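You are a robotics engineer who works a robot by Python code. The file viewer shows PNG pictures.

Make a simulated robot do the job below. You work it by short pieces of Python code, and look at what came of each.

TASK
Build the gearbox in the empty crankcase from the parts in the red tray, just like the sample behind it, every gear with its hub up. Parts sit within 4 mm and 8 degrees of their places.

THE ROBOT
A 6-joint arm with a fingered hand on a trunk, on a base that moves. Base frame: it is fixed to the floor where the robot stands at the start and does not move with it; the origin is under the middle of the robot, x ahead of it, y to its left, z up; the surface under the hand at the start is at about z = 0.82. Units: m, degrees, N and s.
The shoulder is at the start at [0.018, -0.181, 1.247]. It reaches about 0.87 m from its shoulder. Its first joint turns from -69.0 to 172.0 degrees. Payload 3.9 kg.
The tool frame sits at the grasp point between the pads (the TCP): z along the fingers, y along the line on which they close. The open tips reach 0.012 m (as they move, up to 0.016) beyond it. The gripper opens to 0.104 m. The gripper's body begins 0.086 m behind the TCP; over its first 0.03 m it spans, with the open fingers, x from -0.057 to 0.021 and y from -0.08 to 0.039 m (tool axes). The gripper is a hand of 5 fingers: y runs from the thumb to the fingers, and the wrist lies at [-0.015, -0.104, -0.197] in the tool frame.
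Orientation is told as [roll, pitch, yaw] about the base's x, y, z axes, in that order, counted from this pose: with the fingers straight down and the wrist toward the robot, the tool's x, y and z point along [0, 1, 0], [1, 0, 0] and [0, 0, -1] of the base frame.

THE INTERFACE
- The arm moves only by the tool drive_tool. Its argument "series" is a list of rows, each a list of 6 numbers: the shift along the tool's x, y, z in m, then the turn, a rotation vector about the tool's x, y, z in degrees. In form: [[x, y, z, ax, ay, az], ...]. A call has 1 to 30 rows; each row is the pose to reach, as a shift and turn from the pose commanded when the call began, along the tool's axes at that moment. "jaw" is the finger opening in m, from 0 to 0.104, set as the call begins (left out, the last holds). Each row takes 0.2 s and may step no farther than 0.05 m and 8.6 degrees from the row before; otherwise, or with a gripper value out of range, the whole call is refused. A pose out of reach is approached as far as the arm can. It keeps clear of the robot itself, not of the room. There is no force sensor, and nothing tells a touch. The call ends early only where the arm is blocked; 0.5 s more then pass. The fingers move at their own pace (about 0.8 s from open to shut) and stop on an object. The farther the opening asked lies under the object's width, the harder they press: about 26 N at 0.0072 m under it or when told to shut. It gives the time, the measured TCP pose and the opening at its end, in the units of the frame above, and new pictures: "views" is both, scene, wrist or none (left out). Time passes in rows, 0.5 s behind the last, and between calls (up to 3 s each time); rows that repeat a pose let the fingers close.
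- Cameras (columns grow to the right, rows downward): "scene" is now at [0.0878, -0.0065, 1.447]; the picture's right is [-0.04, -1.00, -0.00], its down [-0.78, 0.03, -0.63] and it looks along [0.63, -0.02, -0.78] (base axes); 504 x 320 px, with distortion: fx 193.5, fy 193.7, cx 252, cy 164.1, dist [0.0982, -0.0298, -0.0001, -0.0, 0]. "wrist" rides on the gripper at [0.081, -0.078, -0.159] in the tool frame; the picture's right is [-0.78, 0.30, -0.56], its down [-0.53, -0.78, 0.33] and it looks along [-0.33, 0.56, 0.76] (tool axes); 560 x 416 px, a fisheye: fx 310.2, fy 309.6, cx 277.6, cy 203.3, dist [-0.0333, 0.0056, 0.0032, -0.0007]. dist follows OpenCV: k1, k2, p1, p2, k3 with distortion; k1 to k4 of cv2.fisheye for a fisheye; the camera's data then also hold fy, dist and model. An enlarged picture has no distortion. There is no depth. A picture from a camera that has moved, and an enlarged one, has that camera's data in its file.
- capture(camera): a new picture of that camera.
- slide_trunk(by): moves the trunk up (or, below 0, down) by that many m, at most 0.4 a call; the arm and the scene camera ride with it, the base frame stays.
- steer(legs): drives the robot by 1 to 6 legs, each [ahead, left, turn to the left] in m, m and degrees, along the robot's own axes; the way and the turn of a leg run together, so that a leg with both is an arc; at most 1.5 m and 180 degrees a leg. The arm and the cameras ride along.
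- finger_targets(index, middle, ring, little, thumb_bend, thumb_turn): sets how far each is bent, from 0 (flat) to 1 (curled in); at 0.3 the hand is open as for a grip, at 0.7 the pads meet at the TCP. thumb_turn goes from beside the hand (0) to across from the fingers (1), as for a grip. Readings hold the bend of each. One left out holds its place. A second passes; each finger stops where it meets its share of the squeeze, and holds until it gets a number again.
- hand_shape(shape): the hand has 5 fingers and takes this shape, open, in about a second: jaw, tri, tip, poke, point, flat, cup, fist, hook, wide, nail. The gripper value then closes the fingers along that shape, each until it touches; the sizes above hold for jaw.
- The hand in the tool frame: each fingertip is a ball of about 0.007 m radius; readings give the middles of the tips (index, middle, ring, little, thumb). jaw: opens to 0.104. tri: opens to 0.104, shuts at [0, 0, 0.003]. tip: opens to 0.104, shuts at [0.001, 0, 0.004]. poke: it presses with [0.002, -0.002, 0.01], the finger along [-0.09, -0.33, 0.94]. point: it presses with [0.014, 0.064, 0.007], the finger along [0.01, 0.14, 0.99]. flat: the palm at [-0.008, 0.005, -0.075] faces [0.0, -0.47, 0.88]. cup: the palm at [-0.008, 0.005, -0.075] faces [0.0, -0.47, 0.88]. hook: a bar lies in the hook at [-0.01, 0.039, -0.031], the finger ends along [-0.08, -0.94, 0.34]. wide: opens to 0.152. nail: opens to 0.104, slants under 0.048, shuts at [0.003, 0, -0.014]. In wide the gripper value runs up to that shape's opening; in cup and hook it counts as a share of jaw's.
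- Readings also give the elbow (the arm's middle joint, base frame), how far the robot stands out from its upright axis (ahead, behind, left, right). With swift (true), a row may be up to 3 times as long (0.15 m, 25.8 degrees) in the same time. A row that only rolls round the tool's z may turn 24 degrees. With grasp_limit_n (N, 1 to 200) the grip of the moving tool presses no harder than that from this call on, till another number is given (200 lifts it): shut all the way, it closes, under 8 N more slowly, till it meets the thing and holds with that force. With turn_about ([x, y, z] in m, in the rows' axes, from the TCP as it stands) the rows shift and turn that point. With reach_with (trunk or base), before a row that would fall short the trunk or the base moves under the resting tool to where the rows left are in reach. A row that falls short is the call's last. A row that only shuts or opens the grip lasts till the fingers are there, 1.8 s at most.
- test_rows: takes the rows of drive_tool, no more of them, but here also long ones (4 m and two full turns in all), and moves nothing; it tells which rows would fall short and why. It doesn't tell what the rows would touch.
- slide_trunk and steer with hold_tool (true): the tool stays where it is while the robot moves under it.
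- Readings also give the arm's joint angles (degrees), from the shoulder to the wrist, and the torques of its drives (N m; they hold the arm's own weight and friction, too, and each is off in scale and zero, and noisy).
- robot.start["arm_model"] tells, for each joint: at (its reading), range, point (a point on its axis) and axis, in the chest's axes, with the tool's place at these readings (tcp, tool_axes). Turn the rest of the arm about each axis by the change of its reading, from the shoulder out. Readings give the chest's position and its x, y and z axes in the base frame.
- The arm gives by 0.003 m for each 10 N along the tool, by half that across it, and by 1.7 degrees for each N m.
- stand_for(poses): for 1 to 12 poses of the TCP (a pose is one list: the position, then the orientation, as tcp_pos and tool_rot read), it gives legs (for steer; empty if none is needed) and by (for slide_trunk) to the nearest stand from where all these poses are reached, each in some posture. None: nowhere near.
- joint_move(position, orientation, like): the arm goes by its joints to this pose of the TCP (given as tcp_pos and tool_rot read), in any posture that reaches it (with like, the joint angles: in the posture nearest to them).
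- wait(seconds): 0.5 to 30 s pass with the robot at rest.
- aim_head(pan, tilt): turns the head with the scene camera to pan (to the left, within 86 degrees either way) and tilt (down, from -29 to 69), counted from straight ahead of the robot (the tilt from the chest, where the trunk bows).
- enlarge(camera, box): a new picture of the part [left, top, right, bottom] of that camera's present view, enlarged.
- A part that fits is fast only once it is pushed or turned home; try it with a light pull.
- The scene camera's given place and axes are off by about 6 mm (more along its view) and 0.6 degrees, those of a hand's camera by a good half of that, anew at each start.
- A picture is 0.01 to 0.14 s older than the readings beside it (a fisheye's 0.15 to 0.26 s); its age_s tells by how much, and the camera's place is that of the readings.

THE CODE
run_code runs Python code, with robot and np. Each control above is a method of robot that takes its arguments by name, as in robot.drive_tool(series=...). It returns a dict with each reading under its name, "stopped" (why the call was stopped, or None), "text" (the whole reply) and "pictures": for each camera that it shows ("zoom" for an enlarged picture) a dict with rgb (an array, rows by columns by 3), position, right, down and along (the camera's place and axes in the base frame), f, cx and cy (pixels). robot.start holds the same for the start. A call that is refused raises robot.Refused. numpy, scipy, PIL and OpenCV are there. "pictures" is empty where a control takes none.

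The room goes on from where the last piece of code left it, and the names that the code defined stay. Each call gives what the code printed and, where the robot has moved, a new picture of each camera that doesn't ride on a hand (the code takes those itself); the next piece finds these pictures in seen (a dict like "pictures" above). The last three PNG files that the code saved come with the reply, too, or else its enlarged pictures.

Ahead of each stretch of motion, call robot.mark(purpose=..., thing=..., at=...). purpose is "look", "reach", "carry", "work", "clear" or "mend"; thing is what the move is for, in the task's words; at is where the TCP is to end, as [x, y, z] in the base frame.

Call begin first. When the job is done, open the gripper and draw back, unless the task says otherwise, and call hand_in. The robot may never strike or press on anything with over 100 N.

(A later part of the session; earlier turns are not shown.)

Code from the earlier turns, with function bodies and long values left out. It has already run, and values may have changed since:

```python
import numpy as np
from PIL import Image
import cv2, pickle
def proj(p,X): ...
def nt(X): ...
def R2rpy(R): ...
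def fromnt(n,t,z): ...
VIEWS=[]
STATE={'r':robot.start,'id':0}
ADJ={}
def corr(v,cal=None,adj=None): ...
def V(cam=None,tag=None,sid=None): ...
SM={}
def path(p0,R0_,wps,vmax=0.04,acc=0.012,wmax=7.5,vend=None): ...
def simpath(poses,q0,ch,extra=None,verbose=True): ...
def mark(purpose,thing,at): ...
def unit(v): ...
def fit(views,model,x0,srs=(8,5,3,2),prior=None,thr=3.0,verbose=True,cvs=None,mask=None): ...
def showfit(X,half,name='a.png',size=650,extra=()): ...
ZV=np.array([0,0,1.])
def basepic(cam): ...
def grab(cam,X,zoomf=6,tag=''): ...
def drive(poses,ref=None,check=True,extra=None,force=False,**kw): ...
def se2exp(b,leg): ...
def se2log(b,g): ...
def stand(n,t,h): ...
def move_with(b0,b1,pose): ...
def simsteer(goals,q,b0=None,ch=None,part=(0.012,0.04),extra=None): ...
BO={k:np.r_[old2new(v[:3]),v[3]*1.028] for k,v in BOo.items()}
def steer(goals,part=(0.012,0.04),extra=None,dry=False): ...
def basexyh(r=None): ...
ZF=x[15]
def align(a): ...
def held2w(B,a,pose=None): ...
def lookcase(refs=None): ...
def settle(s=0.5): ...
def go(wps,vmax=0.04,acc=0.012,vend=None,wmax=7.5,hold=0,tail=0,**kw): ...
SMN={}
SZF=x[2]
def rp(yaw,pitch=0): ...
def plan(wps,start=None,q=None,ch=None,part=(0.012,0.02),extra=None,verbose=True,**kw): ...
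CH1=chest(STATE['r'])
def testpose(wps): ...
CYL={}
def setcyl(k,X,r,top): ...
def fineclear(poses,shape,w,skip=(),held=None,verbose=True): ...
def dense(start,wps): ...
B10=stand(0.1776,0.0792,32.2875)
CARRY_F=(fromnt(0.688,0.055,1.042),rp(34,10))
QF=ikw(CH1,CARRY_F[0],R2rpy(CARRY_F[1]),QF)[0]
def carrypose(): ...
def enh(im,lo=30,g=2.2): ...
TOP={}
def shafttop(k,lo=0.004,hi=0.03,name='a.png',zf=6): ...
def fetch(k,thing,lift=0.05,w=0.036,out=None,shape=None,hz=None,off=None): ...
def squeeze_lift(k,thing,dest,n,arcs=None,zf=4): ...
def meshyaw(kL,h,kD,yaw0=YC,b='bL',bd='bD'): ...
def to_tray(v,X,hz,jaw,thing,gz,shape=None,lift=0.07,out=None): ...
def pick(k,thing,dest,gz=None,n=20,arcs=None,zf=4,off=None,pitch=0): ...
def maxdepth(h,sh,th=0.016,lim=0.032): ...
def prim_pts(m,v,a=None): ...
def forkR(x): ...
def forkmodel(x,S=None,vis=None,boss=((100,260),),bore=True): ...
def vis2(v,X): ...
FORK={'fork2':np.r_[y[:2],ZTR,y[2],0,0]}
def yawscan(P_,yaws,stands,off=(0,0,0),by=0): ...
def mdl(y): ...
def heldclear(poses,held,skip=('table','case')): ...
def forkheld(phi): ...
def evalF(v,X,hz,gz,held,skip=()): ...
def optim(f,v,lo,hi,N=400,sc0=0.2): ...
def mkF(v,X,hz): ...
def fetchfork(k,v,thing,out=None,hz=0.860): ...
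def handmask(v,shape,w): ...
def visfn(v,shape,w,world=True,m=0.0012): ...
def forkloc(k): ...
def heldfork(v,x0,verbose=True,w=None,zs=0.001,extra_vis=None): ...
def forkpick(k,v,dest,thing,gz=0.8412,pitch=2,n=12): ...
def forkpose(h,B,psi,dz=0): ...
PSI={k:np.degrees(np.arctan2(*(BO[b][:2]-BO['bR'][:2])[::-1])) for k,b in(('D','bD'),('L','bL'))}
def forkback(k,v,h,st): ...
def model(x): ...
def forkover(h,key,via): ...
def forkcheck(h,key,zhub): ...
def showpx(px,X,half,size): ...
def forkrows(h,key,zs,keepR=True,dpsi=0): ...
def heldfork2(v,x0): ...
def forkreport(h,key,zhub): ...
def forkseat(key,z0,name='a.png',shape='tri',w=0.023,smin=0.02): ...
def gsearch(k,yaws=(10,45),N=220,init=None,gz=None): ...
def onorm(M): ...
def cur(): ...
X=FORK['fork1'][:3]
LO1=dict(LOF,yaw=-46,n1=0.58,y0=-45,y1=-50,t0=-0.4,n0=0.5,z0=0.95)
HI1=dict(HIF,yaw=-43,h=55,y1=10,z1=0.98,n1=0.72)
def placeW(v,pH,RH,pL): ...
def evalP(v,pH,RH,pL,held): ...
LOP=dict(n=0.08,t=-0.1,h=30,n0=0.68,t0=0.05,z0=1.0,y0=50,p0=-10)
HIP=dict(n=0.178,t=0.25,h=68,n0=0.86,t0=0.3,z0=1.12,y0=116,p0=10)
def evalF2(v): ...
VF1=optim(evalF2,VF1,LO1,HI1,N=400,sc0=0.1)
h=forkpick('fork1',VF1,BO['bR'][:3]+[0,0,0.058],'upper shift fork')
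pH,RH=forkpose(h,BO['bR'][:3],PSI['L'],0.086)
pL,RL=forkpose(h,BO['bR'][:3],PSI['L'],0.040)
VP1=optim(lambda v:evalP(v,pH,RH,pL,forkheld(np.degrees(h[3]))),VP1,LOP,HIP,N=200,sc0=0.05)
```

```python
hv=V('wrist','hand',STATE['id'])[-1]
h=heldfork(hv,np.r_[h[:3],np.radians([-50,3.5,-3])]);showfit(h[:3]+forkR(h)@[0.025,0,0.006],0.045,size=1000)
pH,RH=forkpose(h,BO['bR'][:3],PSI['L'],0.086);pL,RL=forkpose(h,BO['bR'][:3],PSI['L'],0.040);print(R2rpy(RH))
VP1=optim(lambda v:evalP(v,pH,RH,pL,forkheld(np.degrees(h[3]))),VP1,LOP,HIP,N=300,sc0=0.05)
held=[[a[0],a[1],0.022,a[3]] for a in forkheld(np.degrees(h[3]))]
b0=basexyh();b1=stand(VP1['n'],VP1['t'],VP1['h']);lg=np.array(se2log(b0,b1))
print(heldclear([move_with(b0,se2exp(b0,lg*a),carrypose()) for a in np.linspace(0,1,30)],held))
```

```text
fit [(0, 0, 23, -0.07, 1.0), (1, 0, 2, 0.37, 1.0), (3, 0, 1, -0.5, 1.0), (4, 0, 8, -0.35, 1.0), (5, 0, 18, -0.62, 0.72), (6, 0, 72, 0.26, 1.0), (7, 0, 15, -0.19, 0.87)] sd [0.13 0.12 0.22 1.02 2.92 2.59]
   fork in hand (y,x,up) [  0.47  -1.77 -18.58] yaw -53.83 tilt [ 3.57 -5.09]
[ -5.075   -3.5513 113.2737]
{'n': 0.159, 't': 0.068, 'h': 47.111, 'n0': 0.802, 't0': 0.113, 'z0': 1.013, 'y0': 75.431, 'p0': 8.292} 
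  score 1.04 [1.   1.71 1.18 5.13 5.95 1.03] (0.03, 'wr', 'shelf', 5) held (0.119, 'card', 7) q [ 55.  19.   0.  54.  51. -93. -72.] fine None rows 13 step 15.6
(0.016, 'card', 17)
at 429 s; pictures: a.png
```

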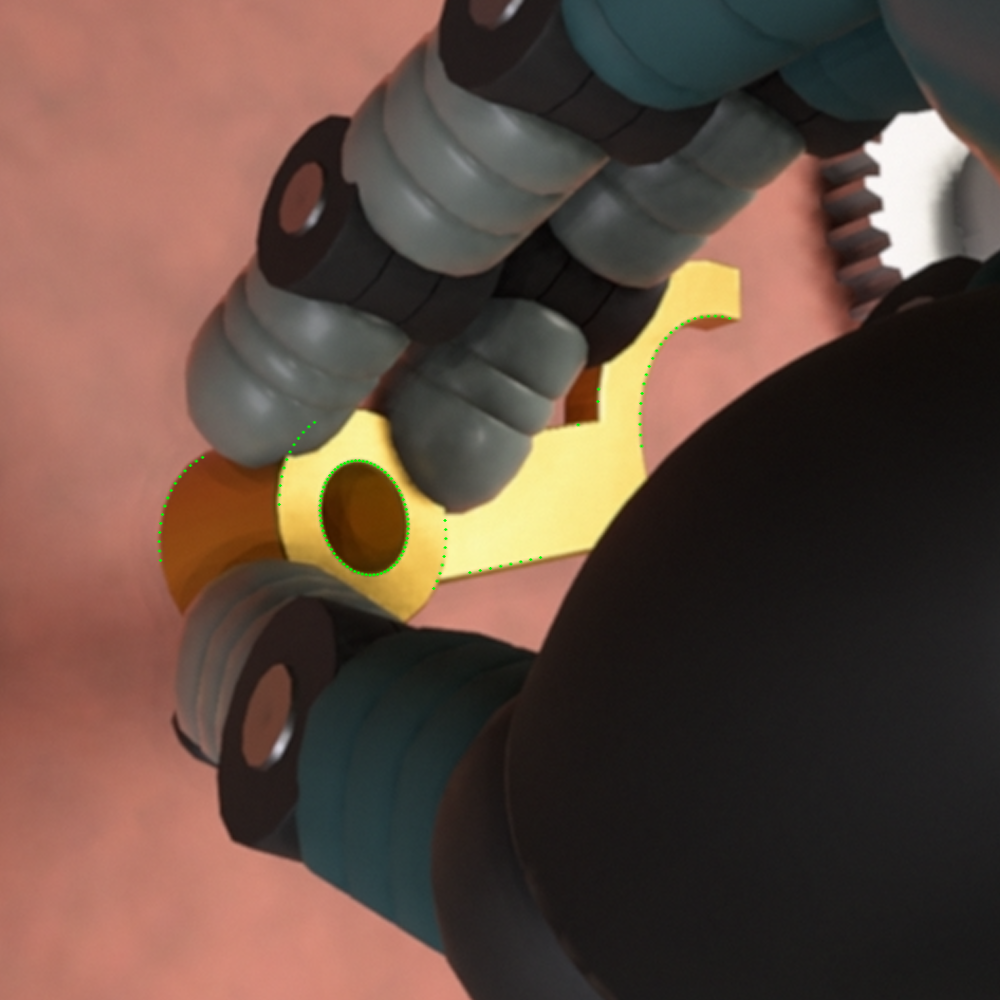

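```python
CF0=CARRY_F;CARRY_F=(CF0[0]+[0,0,0.007],rp(34,14))
held=[[a[0],a[1],0.027,a[3]] for a in forkheld(np.degrees(h[3]))]
print(heldclear([move_with(b0,se2exp(b0,lg*a),carrypose()) for a in np.linspace(0,1,30)],held))
def forkback(k,v,h,st):
    X=FORK[k][:3];held=[[a[0],a[1],0.027,a[3]] for a in forkheld(np.degrees(h[3]))]
    W=mkF(v,X,0.86)[:-2][::-1]+[carrypose()];p,R=cur();W=[(p+[0,0,0.015],R,0.012)]+W
    pd=dense(cur(),W);fc=fineclear(pd,'tri',0.012,held=held);hc=heldclear(pd,held);print('   held',hc)
    assert min([a[0] for a in fc.values()]+[1])>0.004 and hc[0]>0.012
    r=go(W,acc=0.01);assert not r['stopped'] and r['grip_width']>0.004
    r=steer([stand(*st)],part=(0.02,0.08));r=settle();print(r['grip_width']);assert r['grip_width']>0.004
    lookcase()
    hv=grab('wrist',held2w([0.012,-0.016,-0.008],ZV)[0],4,'hand');h=heldfork(hv,h);showfit(h[:3]+forkR(h)@[0.025,0,0.006],0.045,'b.png',size=800);return h
h=forkback('fork1',VF1,h,(VP1['n'],VP1['t'],VP1['h']))
Image.fromarray(basepic('wrist')['rgb']).resize((1120,832)).save('c.png')
T=shafttop('cR',hi=0.02)
```

```text
(0.018, 'card', 14)
   fine {}
   held (0.045, 'sample', 45)
rows 11 err 0.0 clear (0.041, 'cam', 'card', 0) lim 9.8 step 7.6 cond 0.067 qend [  24.   -6.    0.  134.   -4. -105.   -5.]
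t 431.3 nt [ 0.6422 -0.1613  1.0517] rot [0.0, -13.8, 12.4] w 0.0094 q [25.2, -6.8, 0.0, 134.1, -5.0, -106.7, -5.7] stop None
   read-cmd [ 0.4 -2.3  2.7] fk-cmd [ 0.9 -0.6  4.4] [-0.18  0.27 -0.02] tq [15.58, -1.02, -0.3, 2.43, -0.41, 0.9, -0.09]
legs [[-0.012, 0.022, 36.373]] clear (0.059, 'hand', 'shelf') part (0.027, 'card') nmax 0.176 tcp end [0.657  0.1755 1.0543]
t 433.4 nt [0.6621 0.171  1.0506] rot [0.1, -13.6, 48.6] w 0.0084 q [25.2, -6.7, 0.0, 134.1, -4.9, -106.7, -5.5] stop None
   base 0.1592 0.0697 46.78788618750145 miss [ 0.3  1.4 -0.3] read-cmd [ 3.  -2.3  1.6] fk-cmd [ 1.3 -0.1  3. ] [ -0.     -14.      48.5002]
0.0083
('wrist', 291) ('scene', 0) 317 [4.1534 0.2309]
('wrist', 291) ('wrist', 8) 403 [4.3437 0.2007]
('wrist', 291) [ 3.66  1.5  -1.35] [-0.243 -0.157  0.013] med 0.057
   rebase [ 0.93 -3.71  1.67] [-0.15  0.24 -0.08]
   fit [(0, 0, 20, 0.11, 0.95), (1, 0, 5, -0.53, 0.6), (3, 0, 3, -0.14, 0.67), (4, 0, 7, 0.17, 1.0), (5, 0, 16, -0.47, 0.75), (6, 0, 48, 0.16, 0.79), (7, 0, 15, 0.04, 1.0)] sd [0.13 0.11 0.23 0.91 2.62 2.12]
   fork in hand (y,x,up) [  1.12  -1.7  -19.09] yaw -56.14 tilt [ 2.66 -4.83]
   fit [(0, 0, 9, 0.01, 0.78), (1, 0, 7, -0.02, 0.86)] sd [0.12 0.06]
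   top cR -bore [ 4.77  5.12 65.8 ] change [ 4.55  4.82 -0.02]
at 434 s; pictures: scene, b.png, c.png, a.png
```

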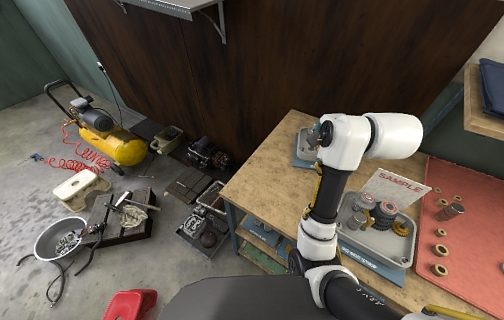

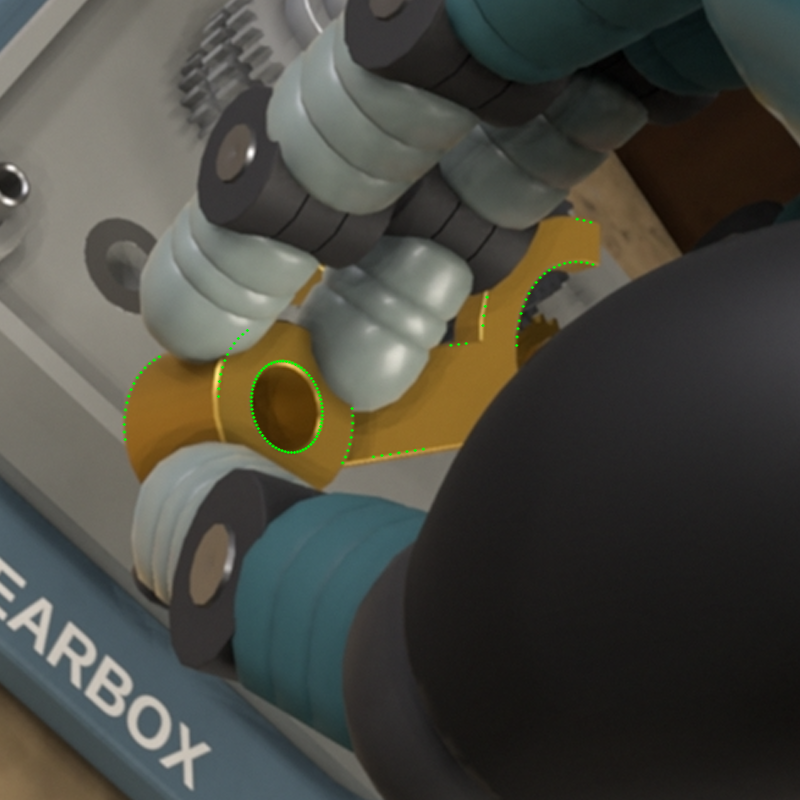

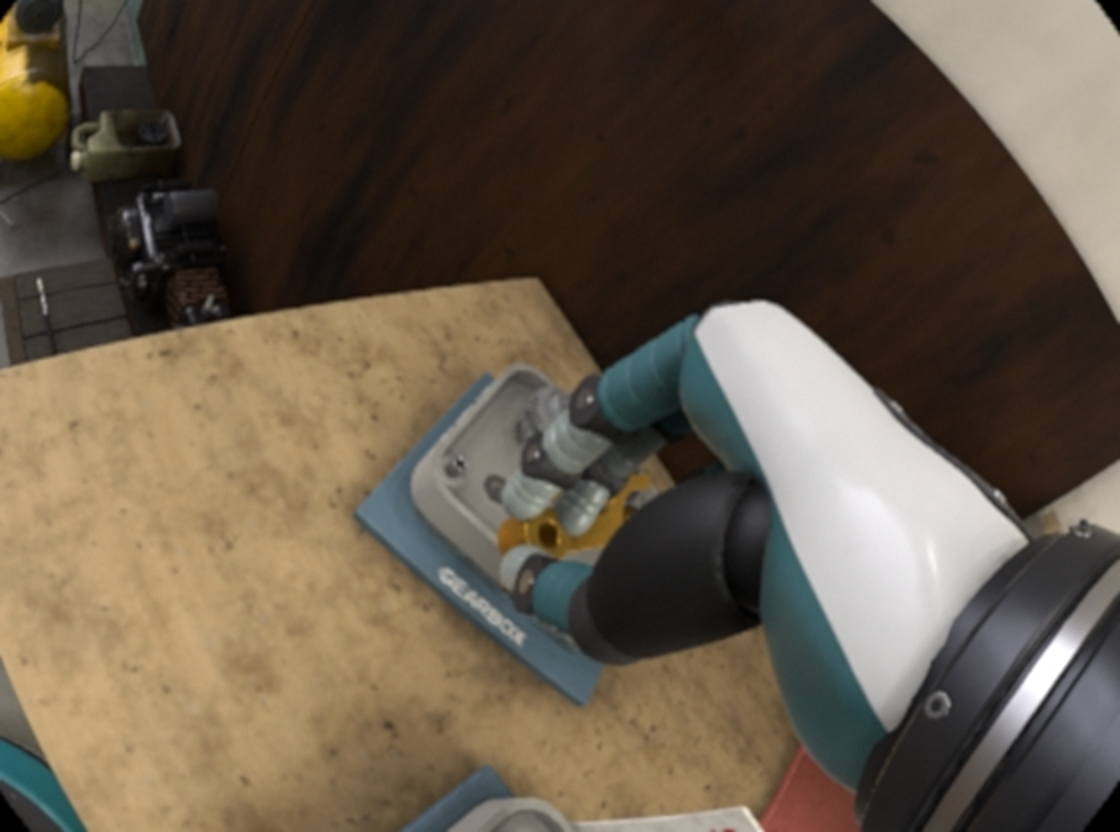

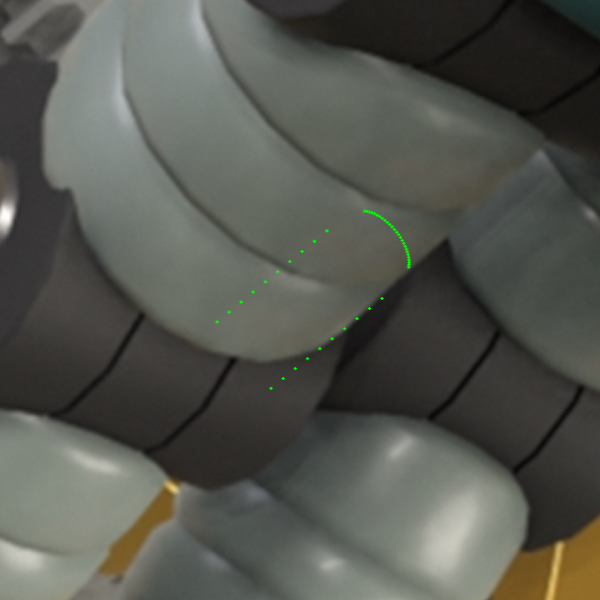

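```python
b=BO['bR'][:3];T0=b+[0.0002,0.0003,0.0658];c_=[]
for v in VIEWS:
    if v['cam']=='wrist' and 254<=v['sid']<=278 and ('wrist',v['sid']) in ADJ and v['tag'] in('table','top','seat','hand'):
        u=proj(corr(v),np.array([T0,T0-[0,0,0.012]]));H_,W_=v['rgb'].shape[:2]
        if (u>12).all() and (u[:,0]<W_-12).all() and (u[:,1]<H_-12).all(): c_.append(v)
print([(v['vid'],v['sid'],v['tag'],int(v['f'])) for v in c_])
vs=[max([v for v in c_ if v['sid']==s_],key=lambda v:v['f']) for s_ in sorted({v['sid'] for v in c_})]
def model(x):
    c=x[:3];ax=unit(c-b);return [('s',c-ax*0.003,c-ax*0.018,0.004,(-1,1),0),('c',c-ax*0.0005,0.0036,ax,[(115,245)],0)]
x=fit(vs,model,T0,srs=(6,4,2),thr=1.0,prior=lambda x:[(x[2]-T0[2])/0.0002]);print((x-b)*1000);showfit(x-[0,0,0.008],0.018,size=380);TOP['cR']=x
pH,RH=forkpose(h,np.r_[x[:2],ZF],PSI['L'],0.086);pL,RL=forkpose(h,np.r_[x[:2],ZF],PSI['L'],0.040);print(R2rpy(RH))
W=placeW(VP1,pH,RH,pL);s=plan(W,acc=0.01);print(testpose(W))
for w in(0.012,0.023): fineclear([(pL,RL)],'tri',w)
```

```text
[(636, 254, 'table', 496), (639, 254, 'table', 761), (640, 254, 'table', 612), (642, 254, 'top', 1642), (653, 260, 'seat', 934), (677, 272, 'table', 493), (680, 272, 'table', 761), (681, 272, 'table', 612), (683, 272, 'top', 1486), (687, 274, 'table', 718), (692, 278, 'table', 706)]
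   fit [(0, 0, 18, -0.07, 1.0), (0, 1, 18, -0.04, 0.94), (0, 2, 18, -0.11, 1.0), (0, 3, 16, -0.09, 0.88), (0, 4, 12, 0.03, 0.83), (1, 0, 27, -0.16, 1.0), (1, 1, 20, 2.15, 0.0), (1, 2, 27, 0.13, 1.0), (1, 3, 27, 0.96, 0.33), (1, 4, 27, -0.55, 0.48)] sd [0.02 0.02 0.03]
[-0.1503  0.241  65.9096]
[ -4.8178  -2.6476 115.5349]
rows 14 err 0.0 clear (0.027, 'wr', 'shelf', 5) part (0.106, 'card', 10) lim 9.2 step 14.2 cond 0.056 q [ 57.  18.   0.  51.  49. -94. -75.]
('OK', [57, 18, 0, 51, 49, -94, -75])
   fine {'cR': (0.0014, 'middle', 0), 'pF1': (0.0087, 'thumb', 0)}
   fine {'cR': (0.0065, 'middle', 0), 'pF1': (0.0113, 'thumb', 0)}
at 434 s; pictures: scene, a.png
```

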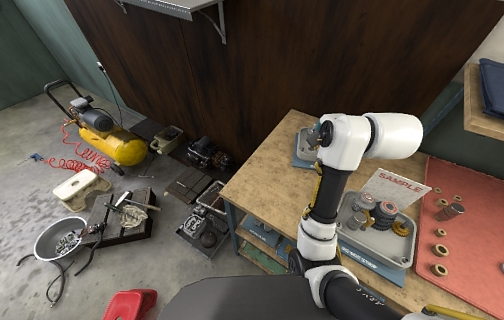

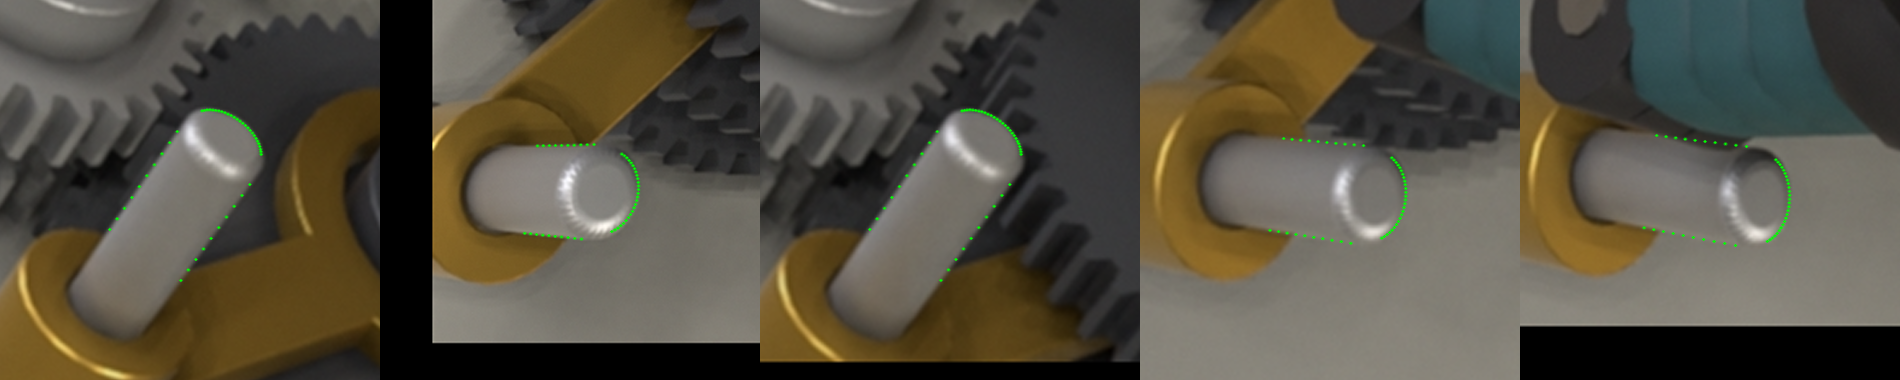

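```python
CARRY_F=CF0
mark('carry','upper shift fork',BO['bR'][:3]+[0,0,0.058])
pS,_=forkpose(h,np.r_[x[:2],ZF],PSI['L'],0.083)
r=go(placeW(VP1,pH,RH,pS),acc=0.01,vend=0.006);assert not r['stopped'];r=settle();print(r['grip_width'])
h=forkcheck(h,'L',0.048)
Image.fromarray(basepic('wrist')['rgb']).resize((1120,832)).save('c.png')
```

```text
rows 15 err 0.0 clear (0.025, 'wr', 'shelf', 5) lim 9.1 step 13.8 cond 0.063 qend [ 59.  19.   0.  56.  50. -99. -71.]
t 437.3 nt [0.8451 0.193  0.9684] rot [-4.7, -2.8, 115.2] w 0.0088 q [58.3, 18.8, 0.0, 57.2, 49.9, -98.9, -69.4] stop None
   read-cmd [2.7 0.8 0.3] fk-cmd [0.4 4.4 2. ] [ 0.1   0.06 -0.32] tq [24.28, 2.44, -0.5, 5.02, 0.03, 0.38, -0.04]
0.0095
('wrist', 293) ('scene', 0) 199 [-2.4097 -0.7719]
('wrist', 293) ('wrist', 8) 195 [-2.3896 -0.7978]
('wrist', 293) [0.44 0.65 0.35] [-0.004  0.191  0.418] med 0.079
   rebase [1.   0.39 0.03] [ 0.2   0.21 -0.36]
   fit [(0, 0, 16, 0.04, 0.81), (4, 0, 8, -0.03, 0.75), (5, 0, 16, -0.32, 0.94), (6, 0, 61, 0.12, 0.84), (7, 0, 14, -0.22, 0.79)] sd [0.13 0.12 0.23 1.58 2.76 2.63]
   fork in hand (y,x,up) [  0.31  -2.27 -18.63] yaw -50.92 tilt [ 2.86 -3.87]
   boss-rod [ 1.79 -0.09 17.59] jaw-shaft [-2.9   2.4  84.24] tilt [-0.75 -0.42] psi 64.11
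at 438 s; pictures: scene, b.png, c.png
```

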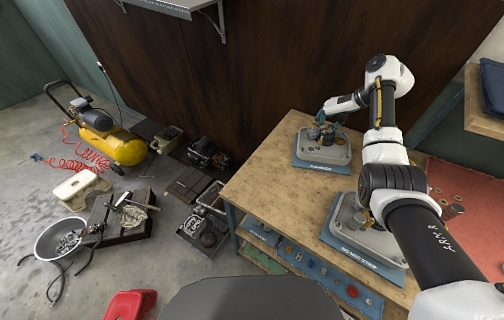

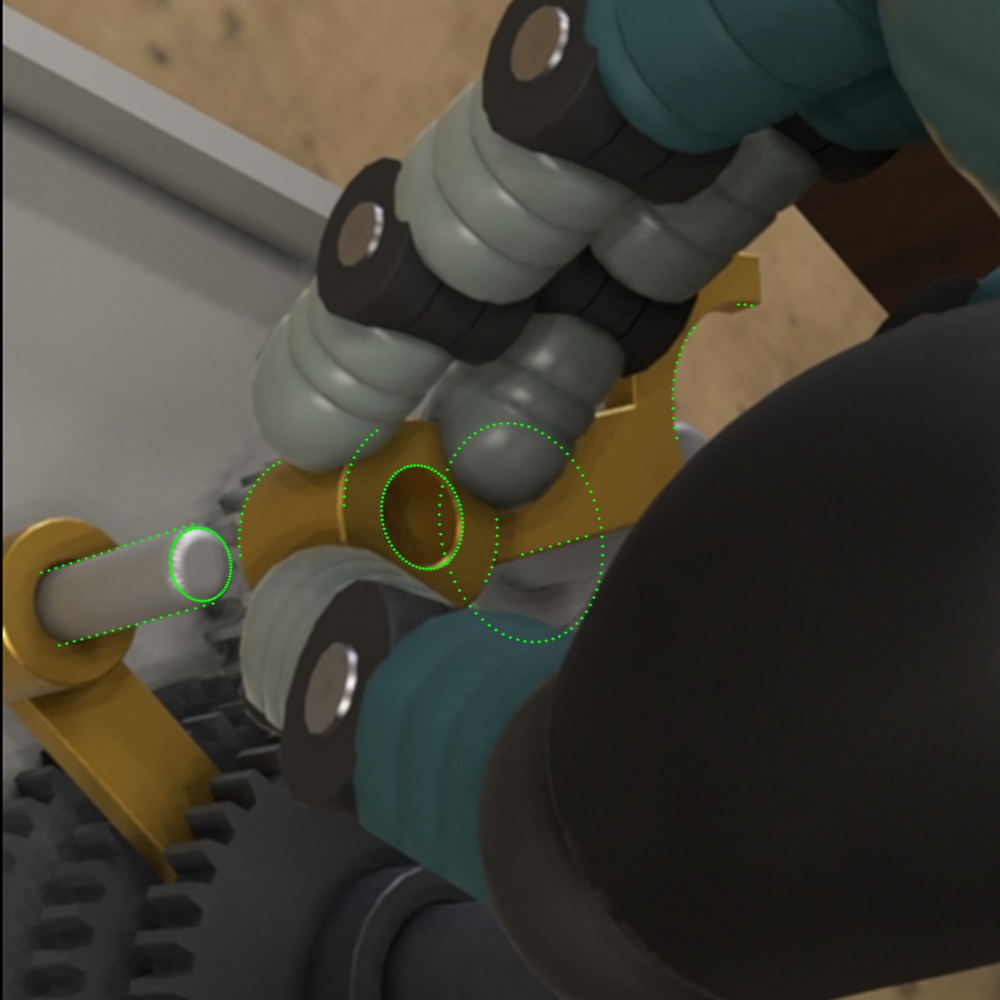

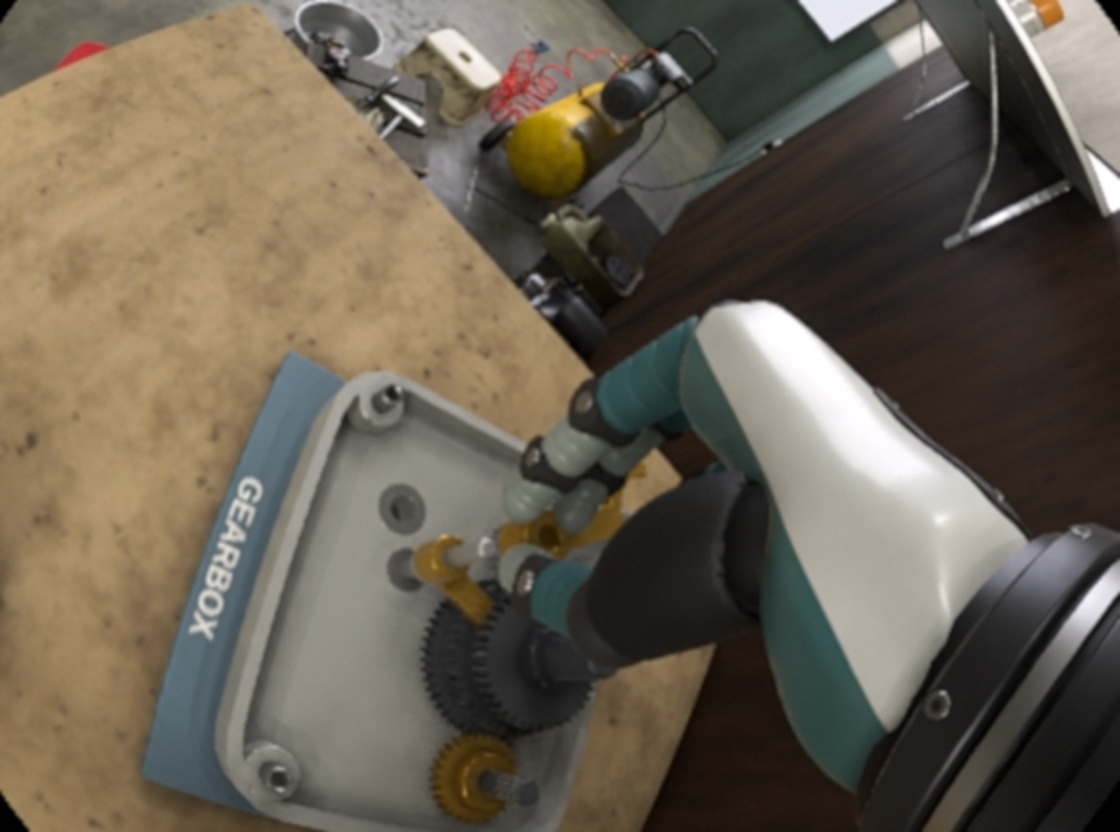

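```python
c0=cur();ps=forkrows(h,'L',(0.081,0.076,0.0705));r=drive(ps);r=settle();print(r['grip_width'])
h=forkcheck(h,'L',0.048)
```

```text
rows 3 err 0.0 clear (0.063, 'fore', 'card', 2) lim 18.3 step 5.5 cond 0.074 qend [ 54.  19.   0.  61.  49. -96. -65.]
t 439.0 nt [0.8426 0.1922 0.9559] rot [-4.6, -2.4, 110.8] w 0.0095 q [54.7, 18.6, 0.0, 61.5, 48.7, -96.4, -65.0] stop None
   read-cmd [ 1.4 -1.2  0.8] fk-cmd [-0.5  3.3  2.1] [-0.47 -0.35  0.65] tq [24.95, 2.82, -0.58, 4.84, -0.1, 0.36, -0.11]
0.0095
('wrist', 295) ('scene', 0) 175 [3.4938 0.9161]
('wrist', 295) ('wrist', 8) 171 [3.4883 0.8958]
('wrist', 295) [ 0.75  0.29 -0.53] [ 0.059 -0.42  -0.556] med 0.07
   rebase [-0.13 -0.55  0.17] [-0.39 -0.14  0.57]
   fit [(0, 0, 10, -0.13, 1.0), (4, 0, 9, -0.15, 0.67), (5, 0, 17, -0.27, 0.88), (6, 0, 58, 0.11, 0.84), (7, 0, 15, -0.1, 0.93)] sd [0.14 0.12 0.24 2.04 2.91 2.54]
   fork in hand (y,x,up) [  0.09  -2.17 -18.49] yaw -49.51 tilt [ 3.55 -4.26]
   boss-rod [-0.13 -0.89  4.87] jaw-shaft [-2.06  0.17 70.44] tilt [-0.79  0.81] psi 61.15
at 440 s; pictures: scene, b.png
```

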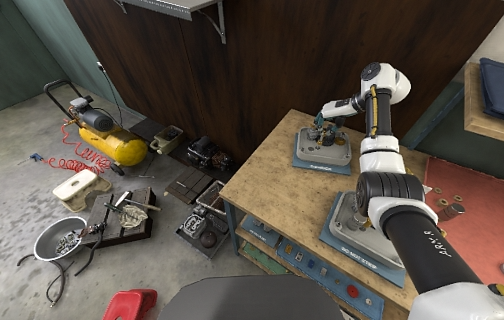

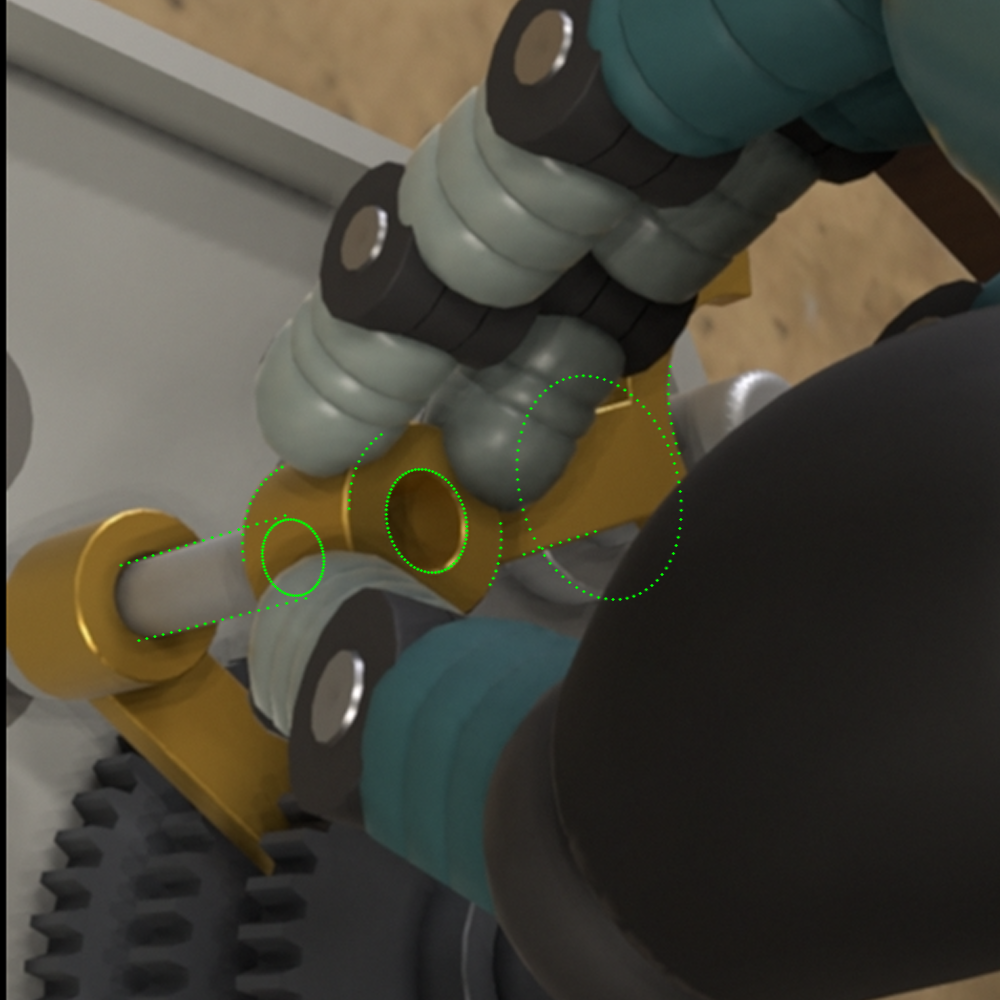

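```python
t0=STATE['r']['joint torques'][0]
r=drive(forkrows(h,'L',(0.068,0.0655,0.0625,0.059),dpsi=-0.6));print(r['joint torques'][0]-t0);assert r['joint torques'][0]-t0>-2.2
r=drive(forkrows(h,'L',(0.055,0.0515),dpsi=-1.0));r=settle();print(r['joint torques'][0]-t0,r['grip_width'])
lookcase();hv=grab('wrist',held2w([0.012,-0.016,-0.008],ZV)[0],4,'hand');h_=h.copy();h=heldfork2(hv,h);forkreport(h,'L',0.0475)
```

```text
rows 4 err 0.0 clear (0.058, 'fore', 'card', 3) lim 20.3 step 2.2 cond 0.076 qend [ 53.  19.   0.  62.  48. -94. -64.]
t 440.6 nt [0.8413 0.1953 0.9433] rot [-4.9, -2.5, 108.2] w 0.0096 q [52.6, 18.4, 0.0, 63.0, 48.0, -93.9, -63.1] stop None
   read-cmd [-0.3  1.1 -0.2] fk-cmd [-0.5  4.3  1.8] [ 0.17 -0.37 -0.03] tq [23.59, 3.17, -0.56, 4.6, 0.0, 0.53, -0.13]
-0.8500000000000014
rows 2 err 0.0 clear (0.054, 'fore', 'card', 1) lim 21.8 step 1.2 cond 0.075 qend [ 52.  19.   0.  61.  48. -93. -64.]
t 441.4 nt [0.8406 0.1947 0.9347] rot [-4.8, -2.6, 107.7] w 0.0096 q [51.9, 18.3, 0.0, 62.7, 47.8, -92.9, -63.1] stop None
   read-cmd [-0.9  0.5 -1.3] fk-cmd [-0.8  3.9  0.9] [ 0.09 -0.21 -0.24] tq [24.31, 2.34, -0.6, 4.74, -0.13, 0.52, -0.09]
-0.15000000000000213 0.0096
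('wrist', 298) ('scene', 0) 160 [-1.6803  0.2359]
('wrist', 298) ('wrist', 8) 162 [-1.6778  0.2111]
('wrist', 298) [-1.61 -0.99  1.02] [0.033 0.284 0.145] med 0.083
   rebase [-1.12  0.95 -0.89] [ 0.27 -0.04 -0.17]
   fit [(0, 0, 10, 0.02, 1.0), (4, 0, 4, -0.13, 1.0), (5, 0, 14, -0.01, 0.93), (6, 0, 9, -0.11, 0.89), (7, 0, 21, 0.09, 0.95)] sd [0.11 0.09 0.18 2.05 2.67 2.22]
   fork in hand (y,x,up) [ -0.04  -2.11 -18.5 ] yaw -49.25 tilt [ 3.19 -4.48]
   boss-bore [-1.23  1.07 50.61] jaw-shaft [-0.49  0.42 50.6 ] tilt [-0.47  0.3 ] psi 58.36
at 442 s; pictures: scene, b.png
```

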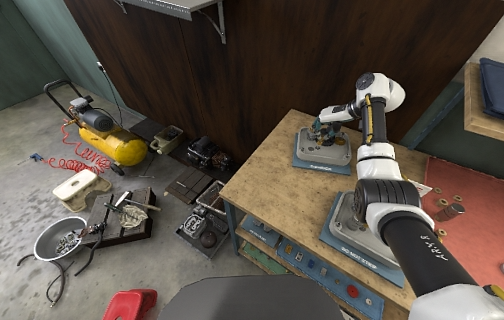

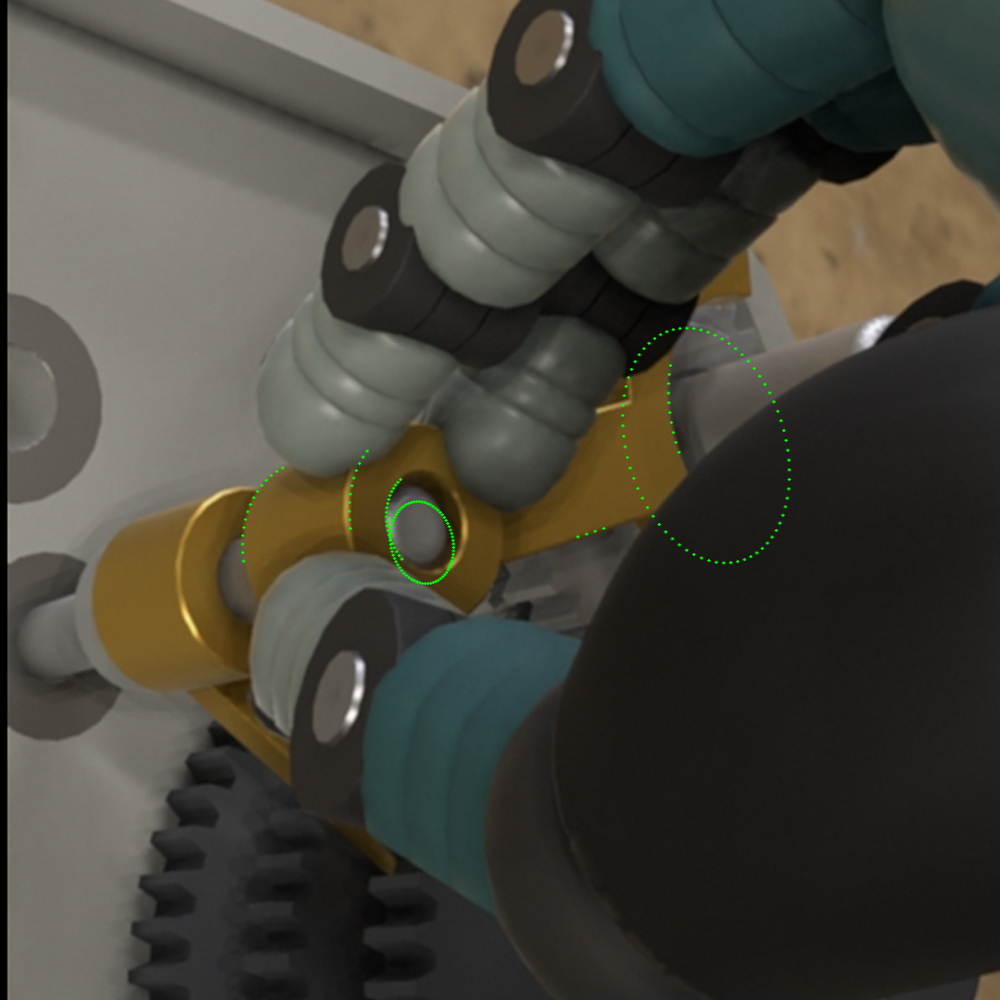

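```python
p,R=cur();t0=STATE['r']['joint torques'][0];d=np.array([0.0004,-0.0002,0])
ps=[(p+d+[0,0,-0.002],R),(p+d+[0,0,-0.005],R)];pe,Re=forkrows(h,'L',(0.0403,))[0]
ps+=[((ps[-1][0]+pe)/2,onorm(R+Re)),(pe,Re)]
r=drive(ps);r=settle();print(r['joint torques'][0]-t0,r['grip_width'])
lookcase();hv=grab('wrist',held2w([0.012,-0.016,-0.008],ZV)[0],4,'hand');h=heldfork2(hv,h);forkreport(h,'L',0.0475)
```

```text
rows 4 err 0.0 clear (0.05, 'fore', 'card', 3) lim 22.7 step 1.0 cond 0.073 qend [ 52.  18.   0.  60.  48. -92. -66.]
t 443.0 nt [0.8428 0.195  0.9262] rot [-4.6, -2.5, 108.6] w 0.0096 q [52.4, 18.2, 0.0, 60.1, 47.9, -92.2, -65.2] stop None
   read-cmd [1.2 1.2 1.4] fk-cmd [0.5 3.5 2.7] [-0.31  0.07 -0.16] tq [23.36, 3.14, -0.55, 4.77, 0.06, 0.28, -0.07]
-0.17999999999999972 0.0096
('wrist', 300) ('scene', 0) 159 [-1.8088  0.6841]
('wrist', 300) ('wrist', 8) 161 [-1.8037  0.7493]
('wrist', 300) [ 1.31 -0.58 -0.47] [-0.009 -0.123  0.232] med 0.079
   rebase [-0.07  0.34  1.  ] [-0.06  0.22 -0.13]
   fit [(0, 0, 9, -0.05, 1.0), (4, 0, 4, -0.08, 1.0), (5, 0, 14, 0.03, 0.79), (6, 0, 7, 0.01, 0.86), (7, 0, 21, -0.02, 1.0)] sd [0.11 0.09 0.18 2.14 2.79 2.36]
   fork in hand (y,x,up) [  0.06  -2.1  -18.54] yaw -49.19 tilt [ 3.26 -4.53]
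   boss-bore [-0.27  0.55 41.25] jaw-shaft [-0.3   0.37 40.98] tilt [-0.23  0.43] psi 59.22
at 444 s; pictures: scene, b.png
```

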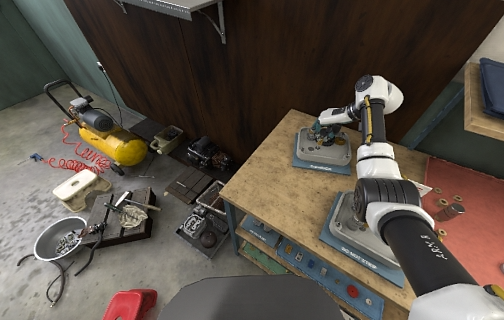

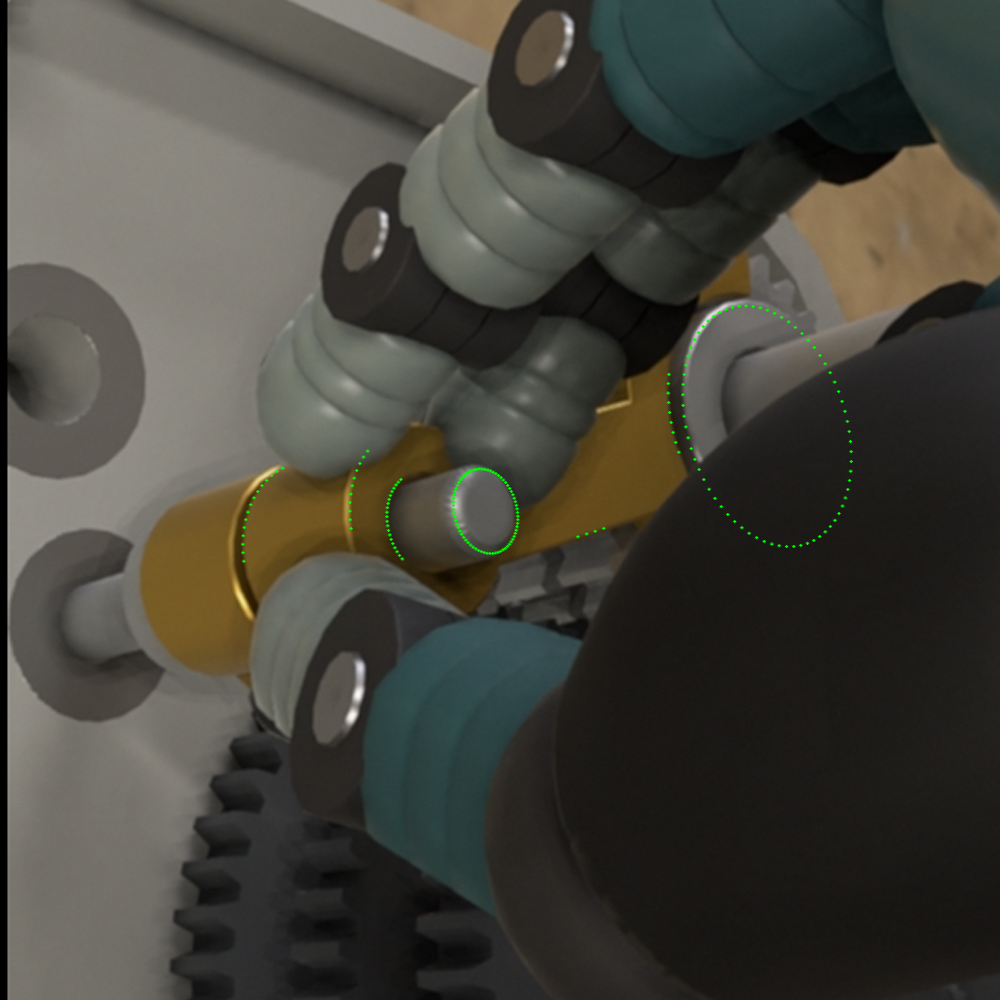

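```python
p,R=cur();mark('clear','upper shift fork',p+[0,0,0.05])
r=drive([(p+[0,0,-0.0005],R)]*2,check=False,jaw=0.023);r=settle();lookcase()
x=forkseat('L',0.040,smin=0.025)
setcyl('pF2',BO['bR'],0.009,ZF+0.056)
print(SMN,SZF,type(SM),SM if not isinstance(SM,dict) else {k:np.round(a,4).tolist() for k,a in SM.items()})
print([(k,type(globals()[k]),globals()[k].get('vid') if isinstance(globals()[k],dict) else None) for k in('g','g2','sm1','sm2','sm3')])
```

```text
t 445.0 nt [0.8433 0.1948 0.9257] rot [-4.6, -2.5, 108.5] w 0.0231 q [52.5, 18.2, 0.0, 59.8, 47.9, -92.0, -65.4] stop None
   read-cmd [1.7 0.7 0.4] fk-cmd [1.1 3.4 1.8] [-0.18 -0.21 -0.05] tq [23.48, 2.72, -0.13, 4.43, -0.11, 0.33, -0.12]
('wrist', 302) ('scene', 0) 146 [-0.0202 -0.7728]
('wrist', 302) ('wrist', 8) 153 [-0.014  -0.7954]
('wrist', 302) [0.52 0.44 0.21] [-0.009  0.007 -0.006] med 0.071
   rebase [0.73 0.15 0.04] [-0.   -0.01 -0.  ]
   fit [(0, 0, 14, -0.11, 0.57), (4, 0, 6, -0.17, 0.83), (5, 0, 15, -0.13, 1.0), (6, 0, 13, 0.11, 1.0), (7, 0, 17, -0.1, 0.76)] sd [0.07 0.13 0.16 1.53 2.93 2.1 ]
   fork seat xy [-0.01  0.01] bottom 39.86 psi 59.69 want 59.29 tilt [1.09 0.04]
{'floor': array([0.5989, 0.0854, 0.8664]), 'L': array([0.6462, 0.1224, 0.943 , 0.0071]), 'D': array([0.6568, 0.0695, 0.9434, 0.0083]), 'rod': array([0.5953, 0.0823, 0.9313, 0.0036]), 'drum': array([0.584 , 0.1088, 0.9262, 0.0156]), 'bigB': array([0.6568, 0.0696, 0.9414, 0.0161, 0.0128]), 'smallB': array([0.6462, 0.1223, 0.9394, 0.0123, 0.0101])} 0.8664133620218835 <class 'dict'> {'L': [0.6334, 0.1164, 0.9516], 'D': [0.6451, 0.0659, 0.9495], 'rod': [0.5874, 0.081, 0.9389], 'drum': [0.5726, 0.1034, 0.9338]}
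[('g', <class 'dict'>, 0), ('g2', <class 'dict'>, 1), ('sm1', <class 'dict'>, 91), ('sm2', <class 'dict'>, 92), ('sm3', <class 'dict'>, 93)]
at 446 s; pictures: scene, a.png
```

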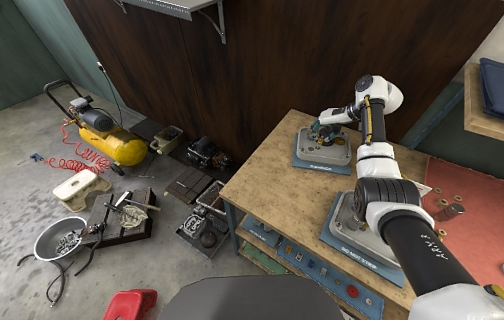

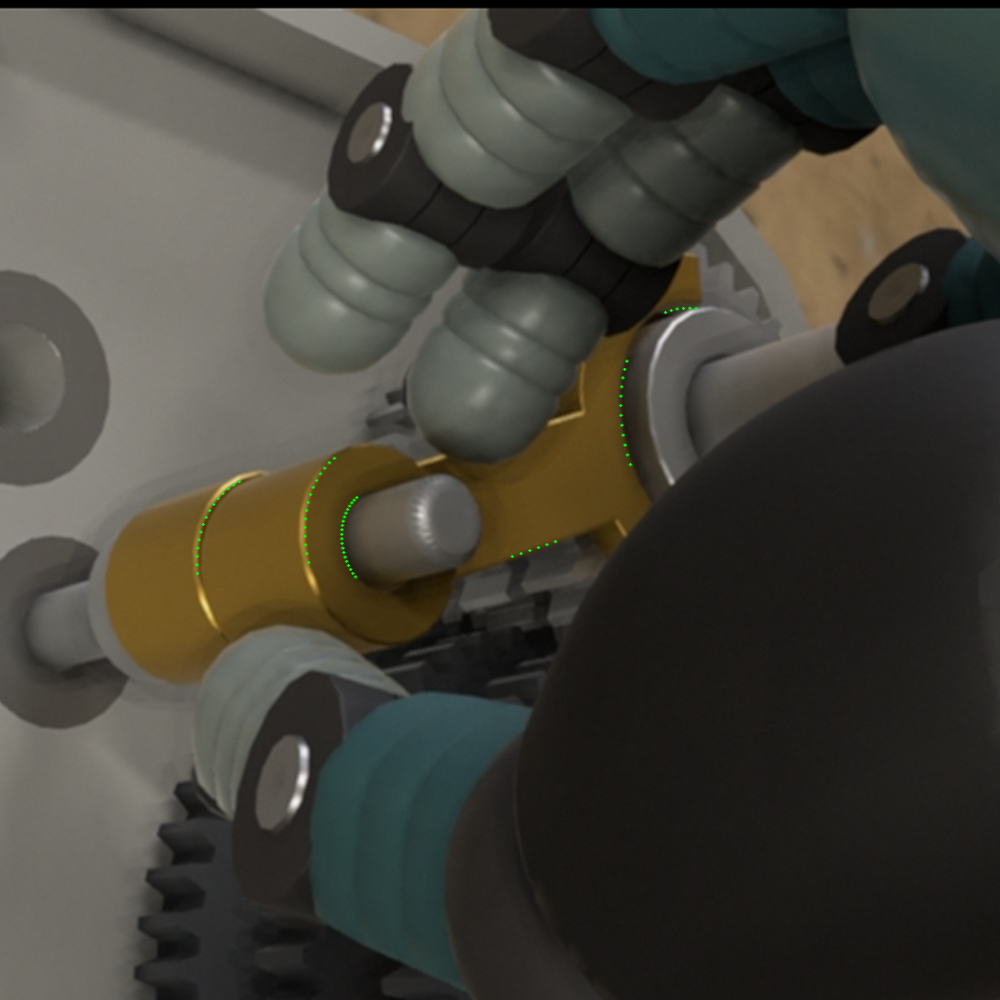

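```python
def unwrap(v,top,r=0.016,H=0.06,cv=None,ax=ZV):
    cv=cv or corr(v);a=np.radians(np.arange(0,360,0.5));z=np.arange(0,H,0.00025);Ra=align(ax).T
    N_=np.cos(a)[:,None]*Ra[:,0]+np.sin(a)[:,None]*Ra[:,1];P_=np.array(top)+r*N_[None]-z[:,None,None]*np.array(ax)
    u=proj(cv,P_.reshape(-1,3)).reshape(len(z),len(a),2).astype(np.float32);im=cv2.remap(v['rgb'],u[...,0],u[...,1],cv2.INTER_CUBIC)
    d=cv['position']-P_;im[(d*N_[None]).sum(-1)/np.linalg.norm(d[...,:2],axis=-1)<0.12]=0;return im
def viewsof(X,dz=0.03,m=15,cond_=lambda v:True):
    out=[]
    for v in VIEWS:
        if not cond_(v) or v['sid'] in(236,238,240,245): continue
        if (v['cam'],v['sid']) not in ADJ and v['sid']>3: continue
        c=corr(v);u=proj(c,np.array([X,np.array(X)-[0,0,dz]]));H_,W_=v['rgb'].shape[:2]
        if ((np.array(X)-c['position'])@c['along'])>0.03 and (u>m).all() and (u[:,0]<W_-m).all() and (u[:,1]<H_-m).all():
            d=c['position']-X;out.append((v['vid'],v['sid'],v['cam'][0],round(v['f']/np.linalg.norm(d)/1000,1),int(np.degrees(np.arctan2(d[1],d[0]))%360),int(np.degrees(np.arcsin(d[2]/np.linalg.norm(d))))))
    return sorted(out,key=lambda a:-a[3])
print(viewsof(SMN['drum'][:3])[:14]);DT=fromnt(0.798,-0.229,0.901);print(viewsof(DT)[:14])
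```

```text
[(91, 3, 'w', np.float64(2.0), 257, 50), (0, 0, 'w', np.float64(1.9), 233, 48), (53, 0, 'w', np.float64(1.8), 233, 48), (634, 254, 'w', np.float64(1.7), 117, 69), (1, 0, 's', np.float64(1.6), 192, 45), (475, 176, 'w', np.float64(1.6), 118, 72), (503, 194, 'w', np.float64(1.6), 118, 71), (539, 212, 'w', np.float64(1.6), 117, 69), (675, 272, 'w', np.float64(1.6), 116, 69), (7, 0, 'w', np.float64(1.5), 233, 48), (51, 0, 'w', np.float64(1.5), 233, 48), (567, 231, 'w', np.float64(1.5), 158, 78), (15, 0, 'w', np.float64(1.4), 233, 48), (79, 1, 'w', np.float64(1.4), 247, 50)]
[(384, 124, 'w', np.float64(6.9), 237, 58), (404, 131, 'w', np.float64(6.9), 234, 57), (363, 116, 'w', np.float64(5.9), 236, 64), (394, 128, 'w', np.float64(5.9), 234, 63), (354, 113, 'w', np.float64(5.7), 236, 65), (382, 124, 'w', np.float64(5.5), 237, 58), (402, 131, 'w', np.float64(5.4), 234, 57), (373, 121, 'w', np.float64(5.0), 236, 68), (615, 246, 'w', np.float64(4.9), 187, 43), (626, 251, 'w', np.float64(4.9), 187, 40), (343, 110, 'w', np.float64(4.8), 241, 68), (619, 246, 'w', np.float64(4.7), 187, 43), (630, 251, 'w', np.float64(4.7), 187, 40), (391, 128, 'w', np.float64(4.6), 234, 63)]
at 446 s; pictures: none, as the robot has not moved
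```

```python
vs=[VIEWS[i] for i in(384,630,615)]
def drummodel(x,r=0.0159): return [('c',x[:3]-[0,0,0.0006],r-0.0003,ZV,[(110,250)],0),('s',x[:3]-[0,0,0.003],x[:3]-[0,0,0.05],r,(-1,1),0)]
x=fit(vs,lambda x:drummodel(x,x[3]),[*DT,0.016],srs=(10,6,3,2),thr=1.2);print(nt(x[:3]),x[3]);DRT=x[:3].copy();DRR=x[3];showfit(DRT-[0,0,0.03],0.05,'b.png',500)
rows=[unwrap(VIEWS[i],DRT,DRR) for i in(384,630)]+[unwrap(VIEWS[i],SMN['drum'][:3],DRR) for i in(91,0,1)]
im=np.vstack([np.vstack([enh(a,0,1.5),np.full((4,720,3),255,np.uint8)]) for a in rows])
for d in range(0,720,60): im[:6,d]=255
Image.fromarray(im).resize((1080,int(im.shape[0]*1.0))).save('a.png')
al=lambda a,b:np.degrees(np.arctan2(*(np.array(b)-a)[:2][::-1]));print('case',al(BO['bD'],BO['bL']),al(BO['bR'],BO['bM']),'sample',al(SMN['D'],SMN['L']),al(SMN['rod'],SMN['drum']))
```

```text
fit [(0, 0, 18, -0.38, 0.89), (0, 1, 29, -0.2, 0.93), (0, 2, 29, 0.41, 1.0), (1, 0, 29, 0.25, 0.76), (1, 1, 59, -0.15, 0.69), (1, 2, 56, -0.02, 0.54)] sd [0.03 0.02 0.04 0.01]
[ 0.7975 -0.2291  0.8999] 0.01590441091163922
case 122.55619791561926 143.80755076458757 sample 101.29561812439634 113.23237988859636
at 446 s; pictures: b.png, a.png
```

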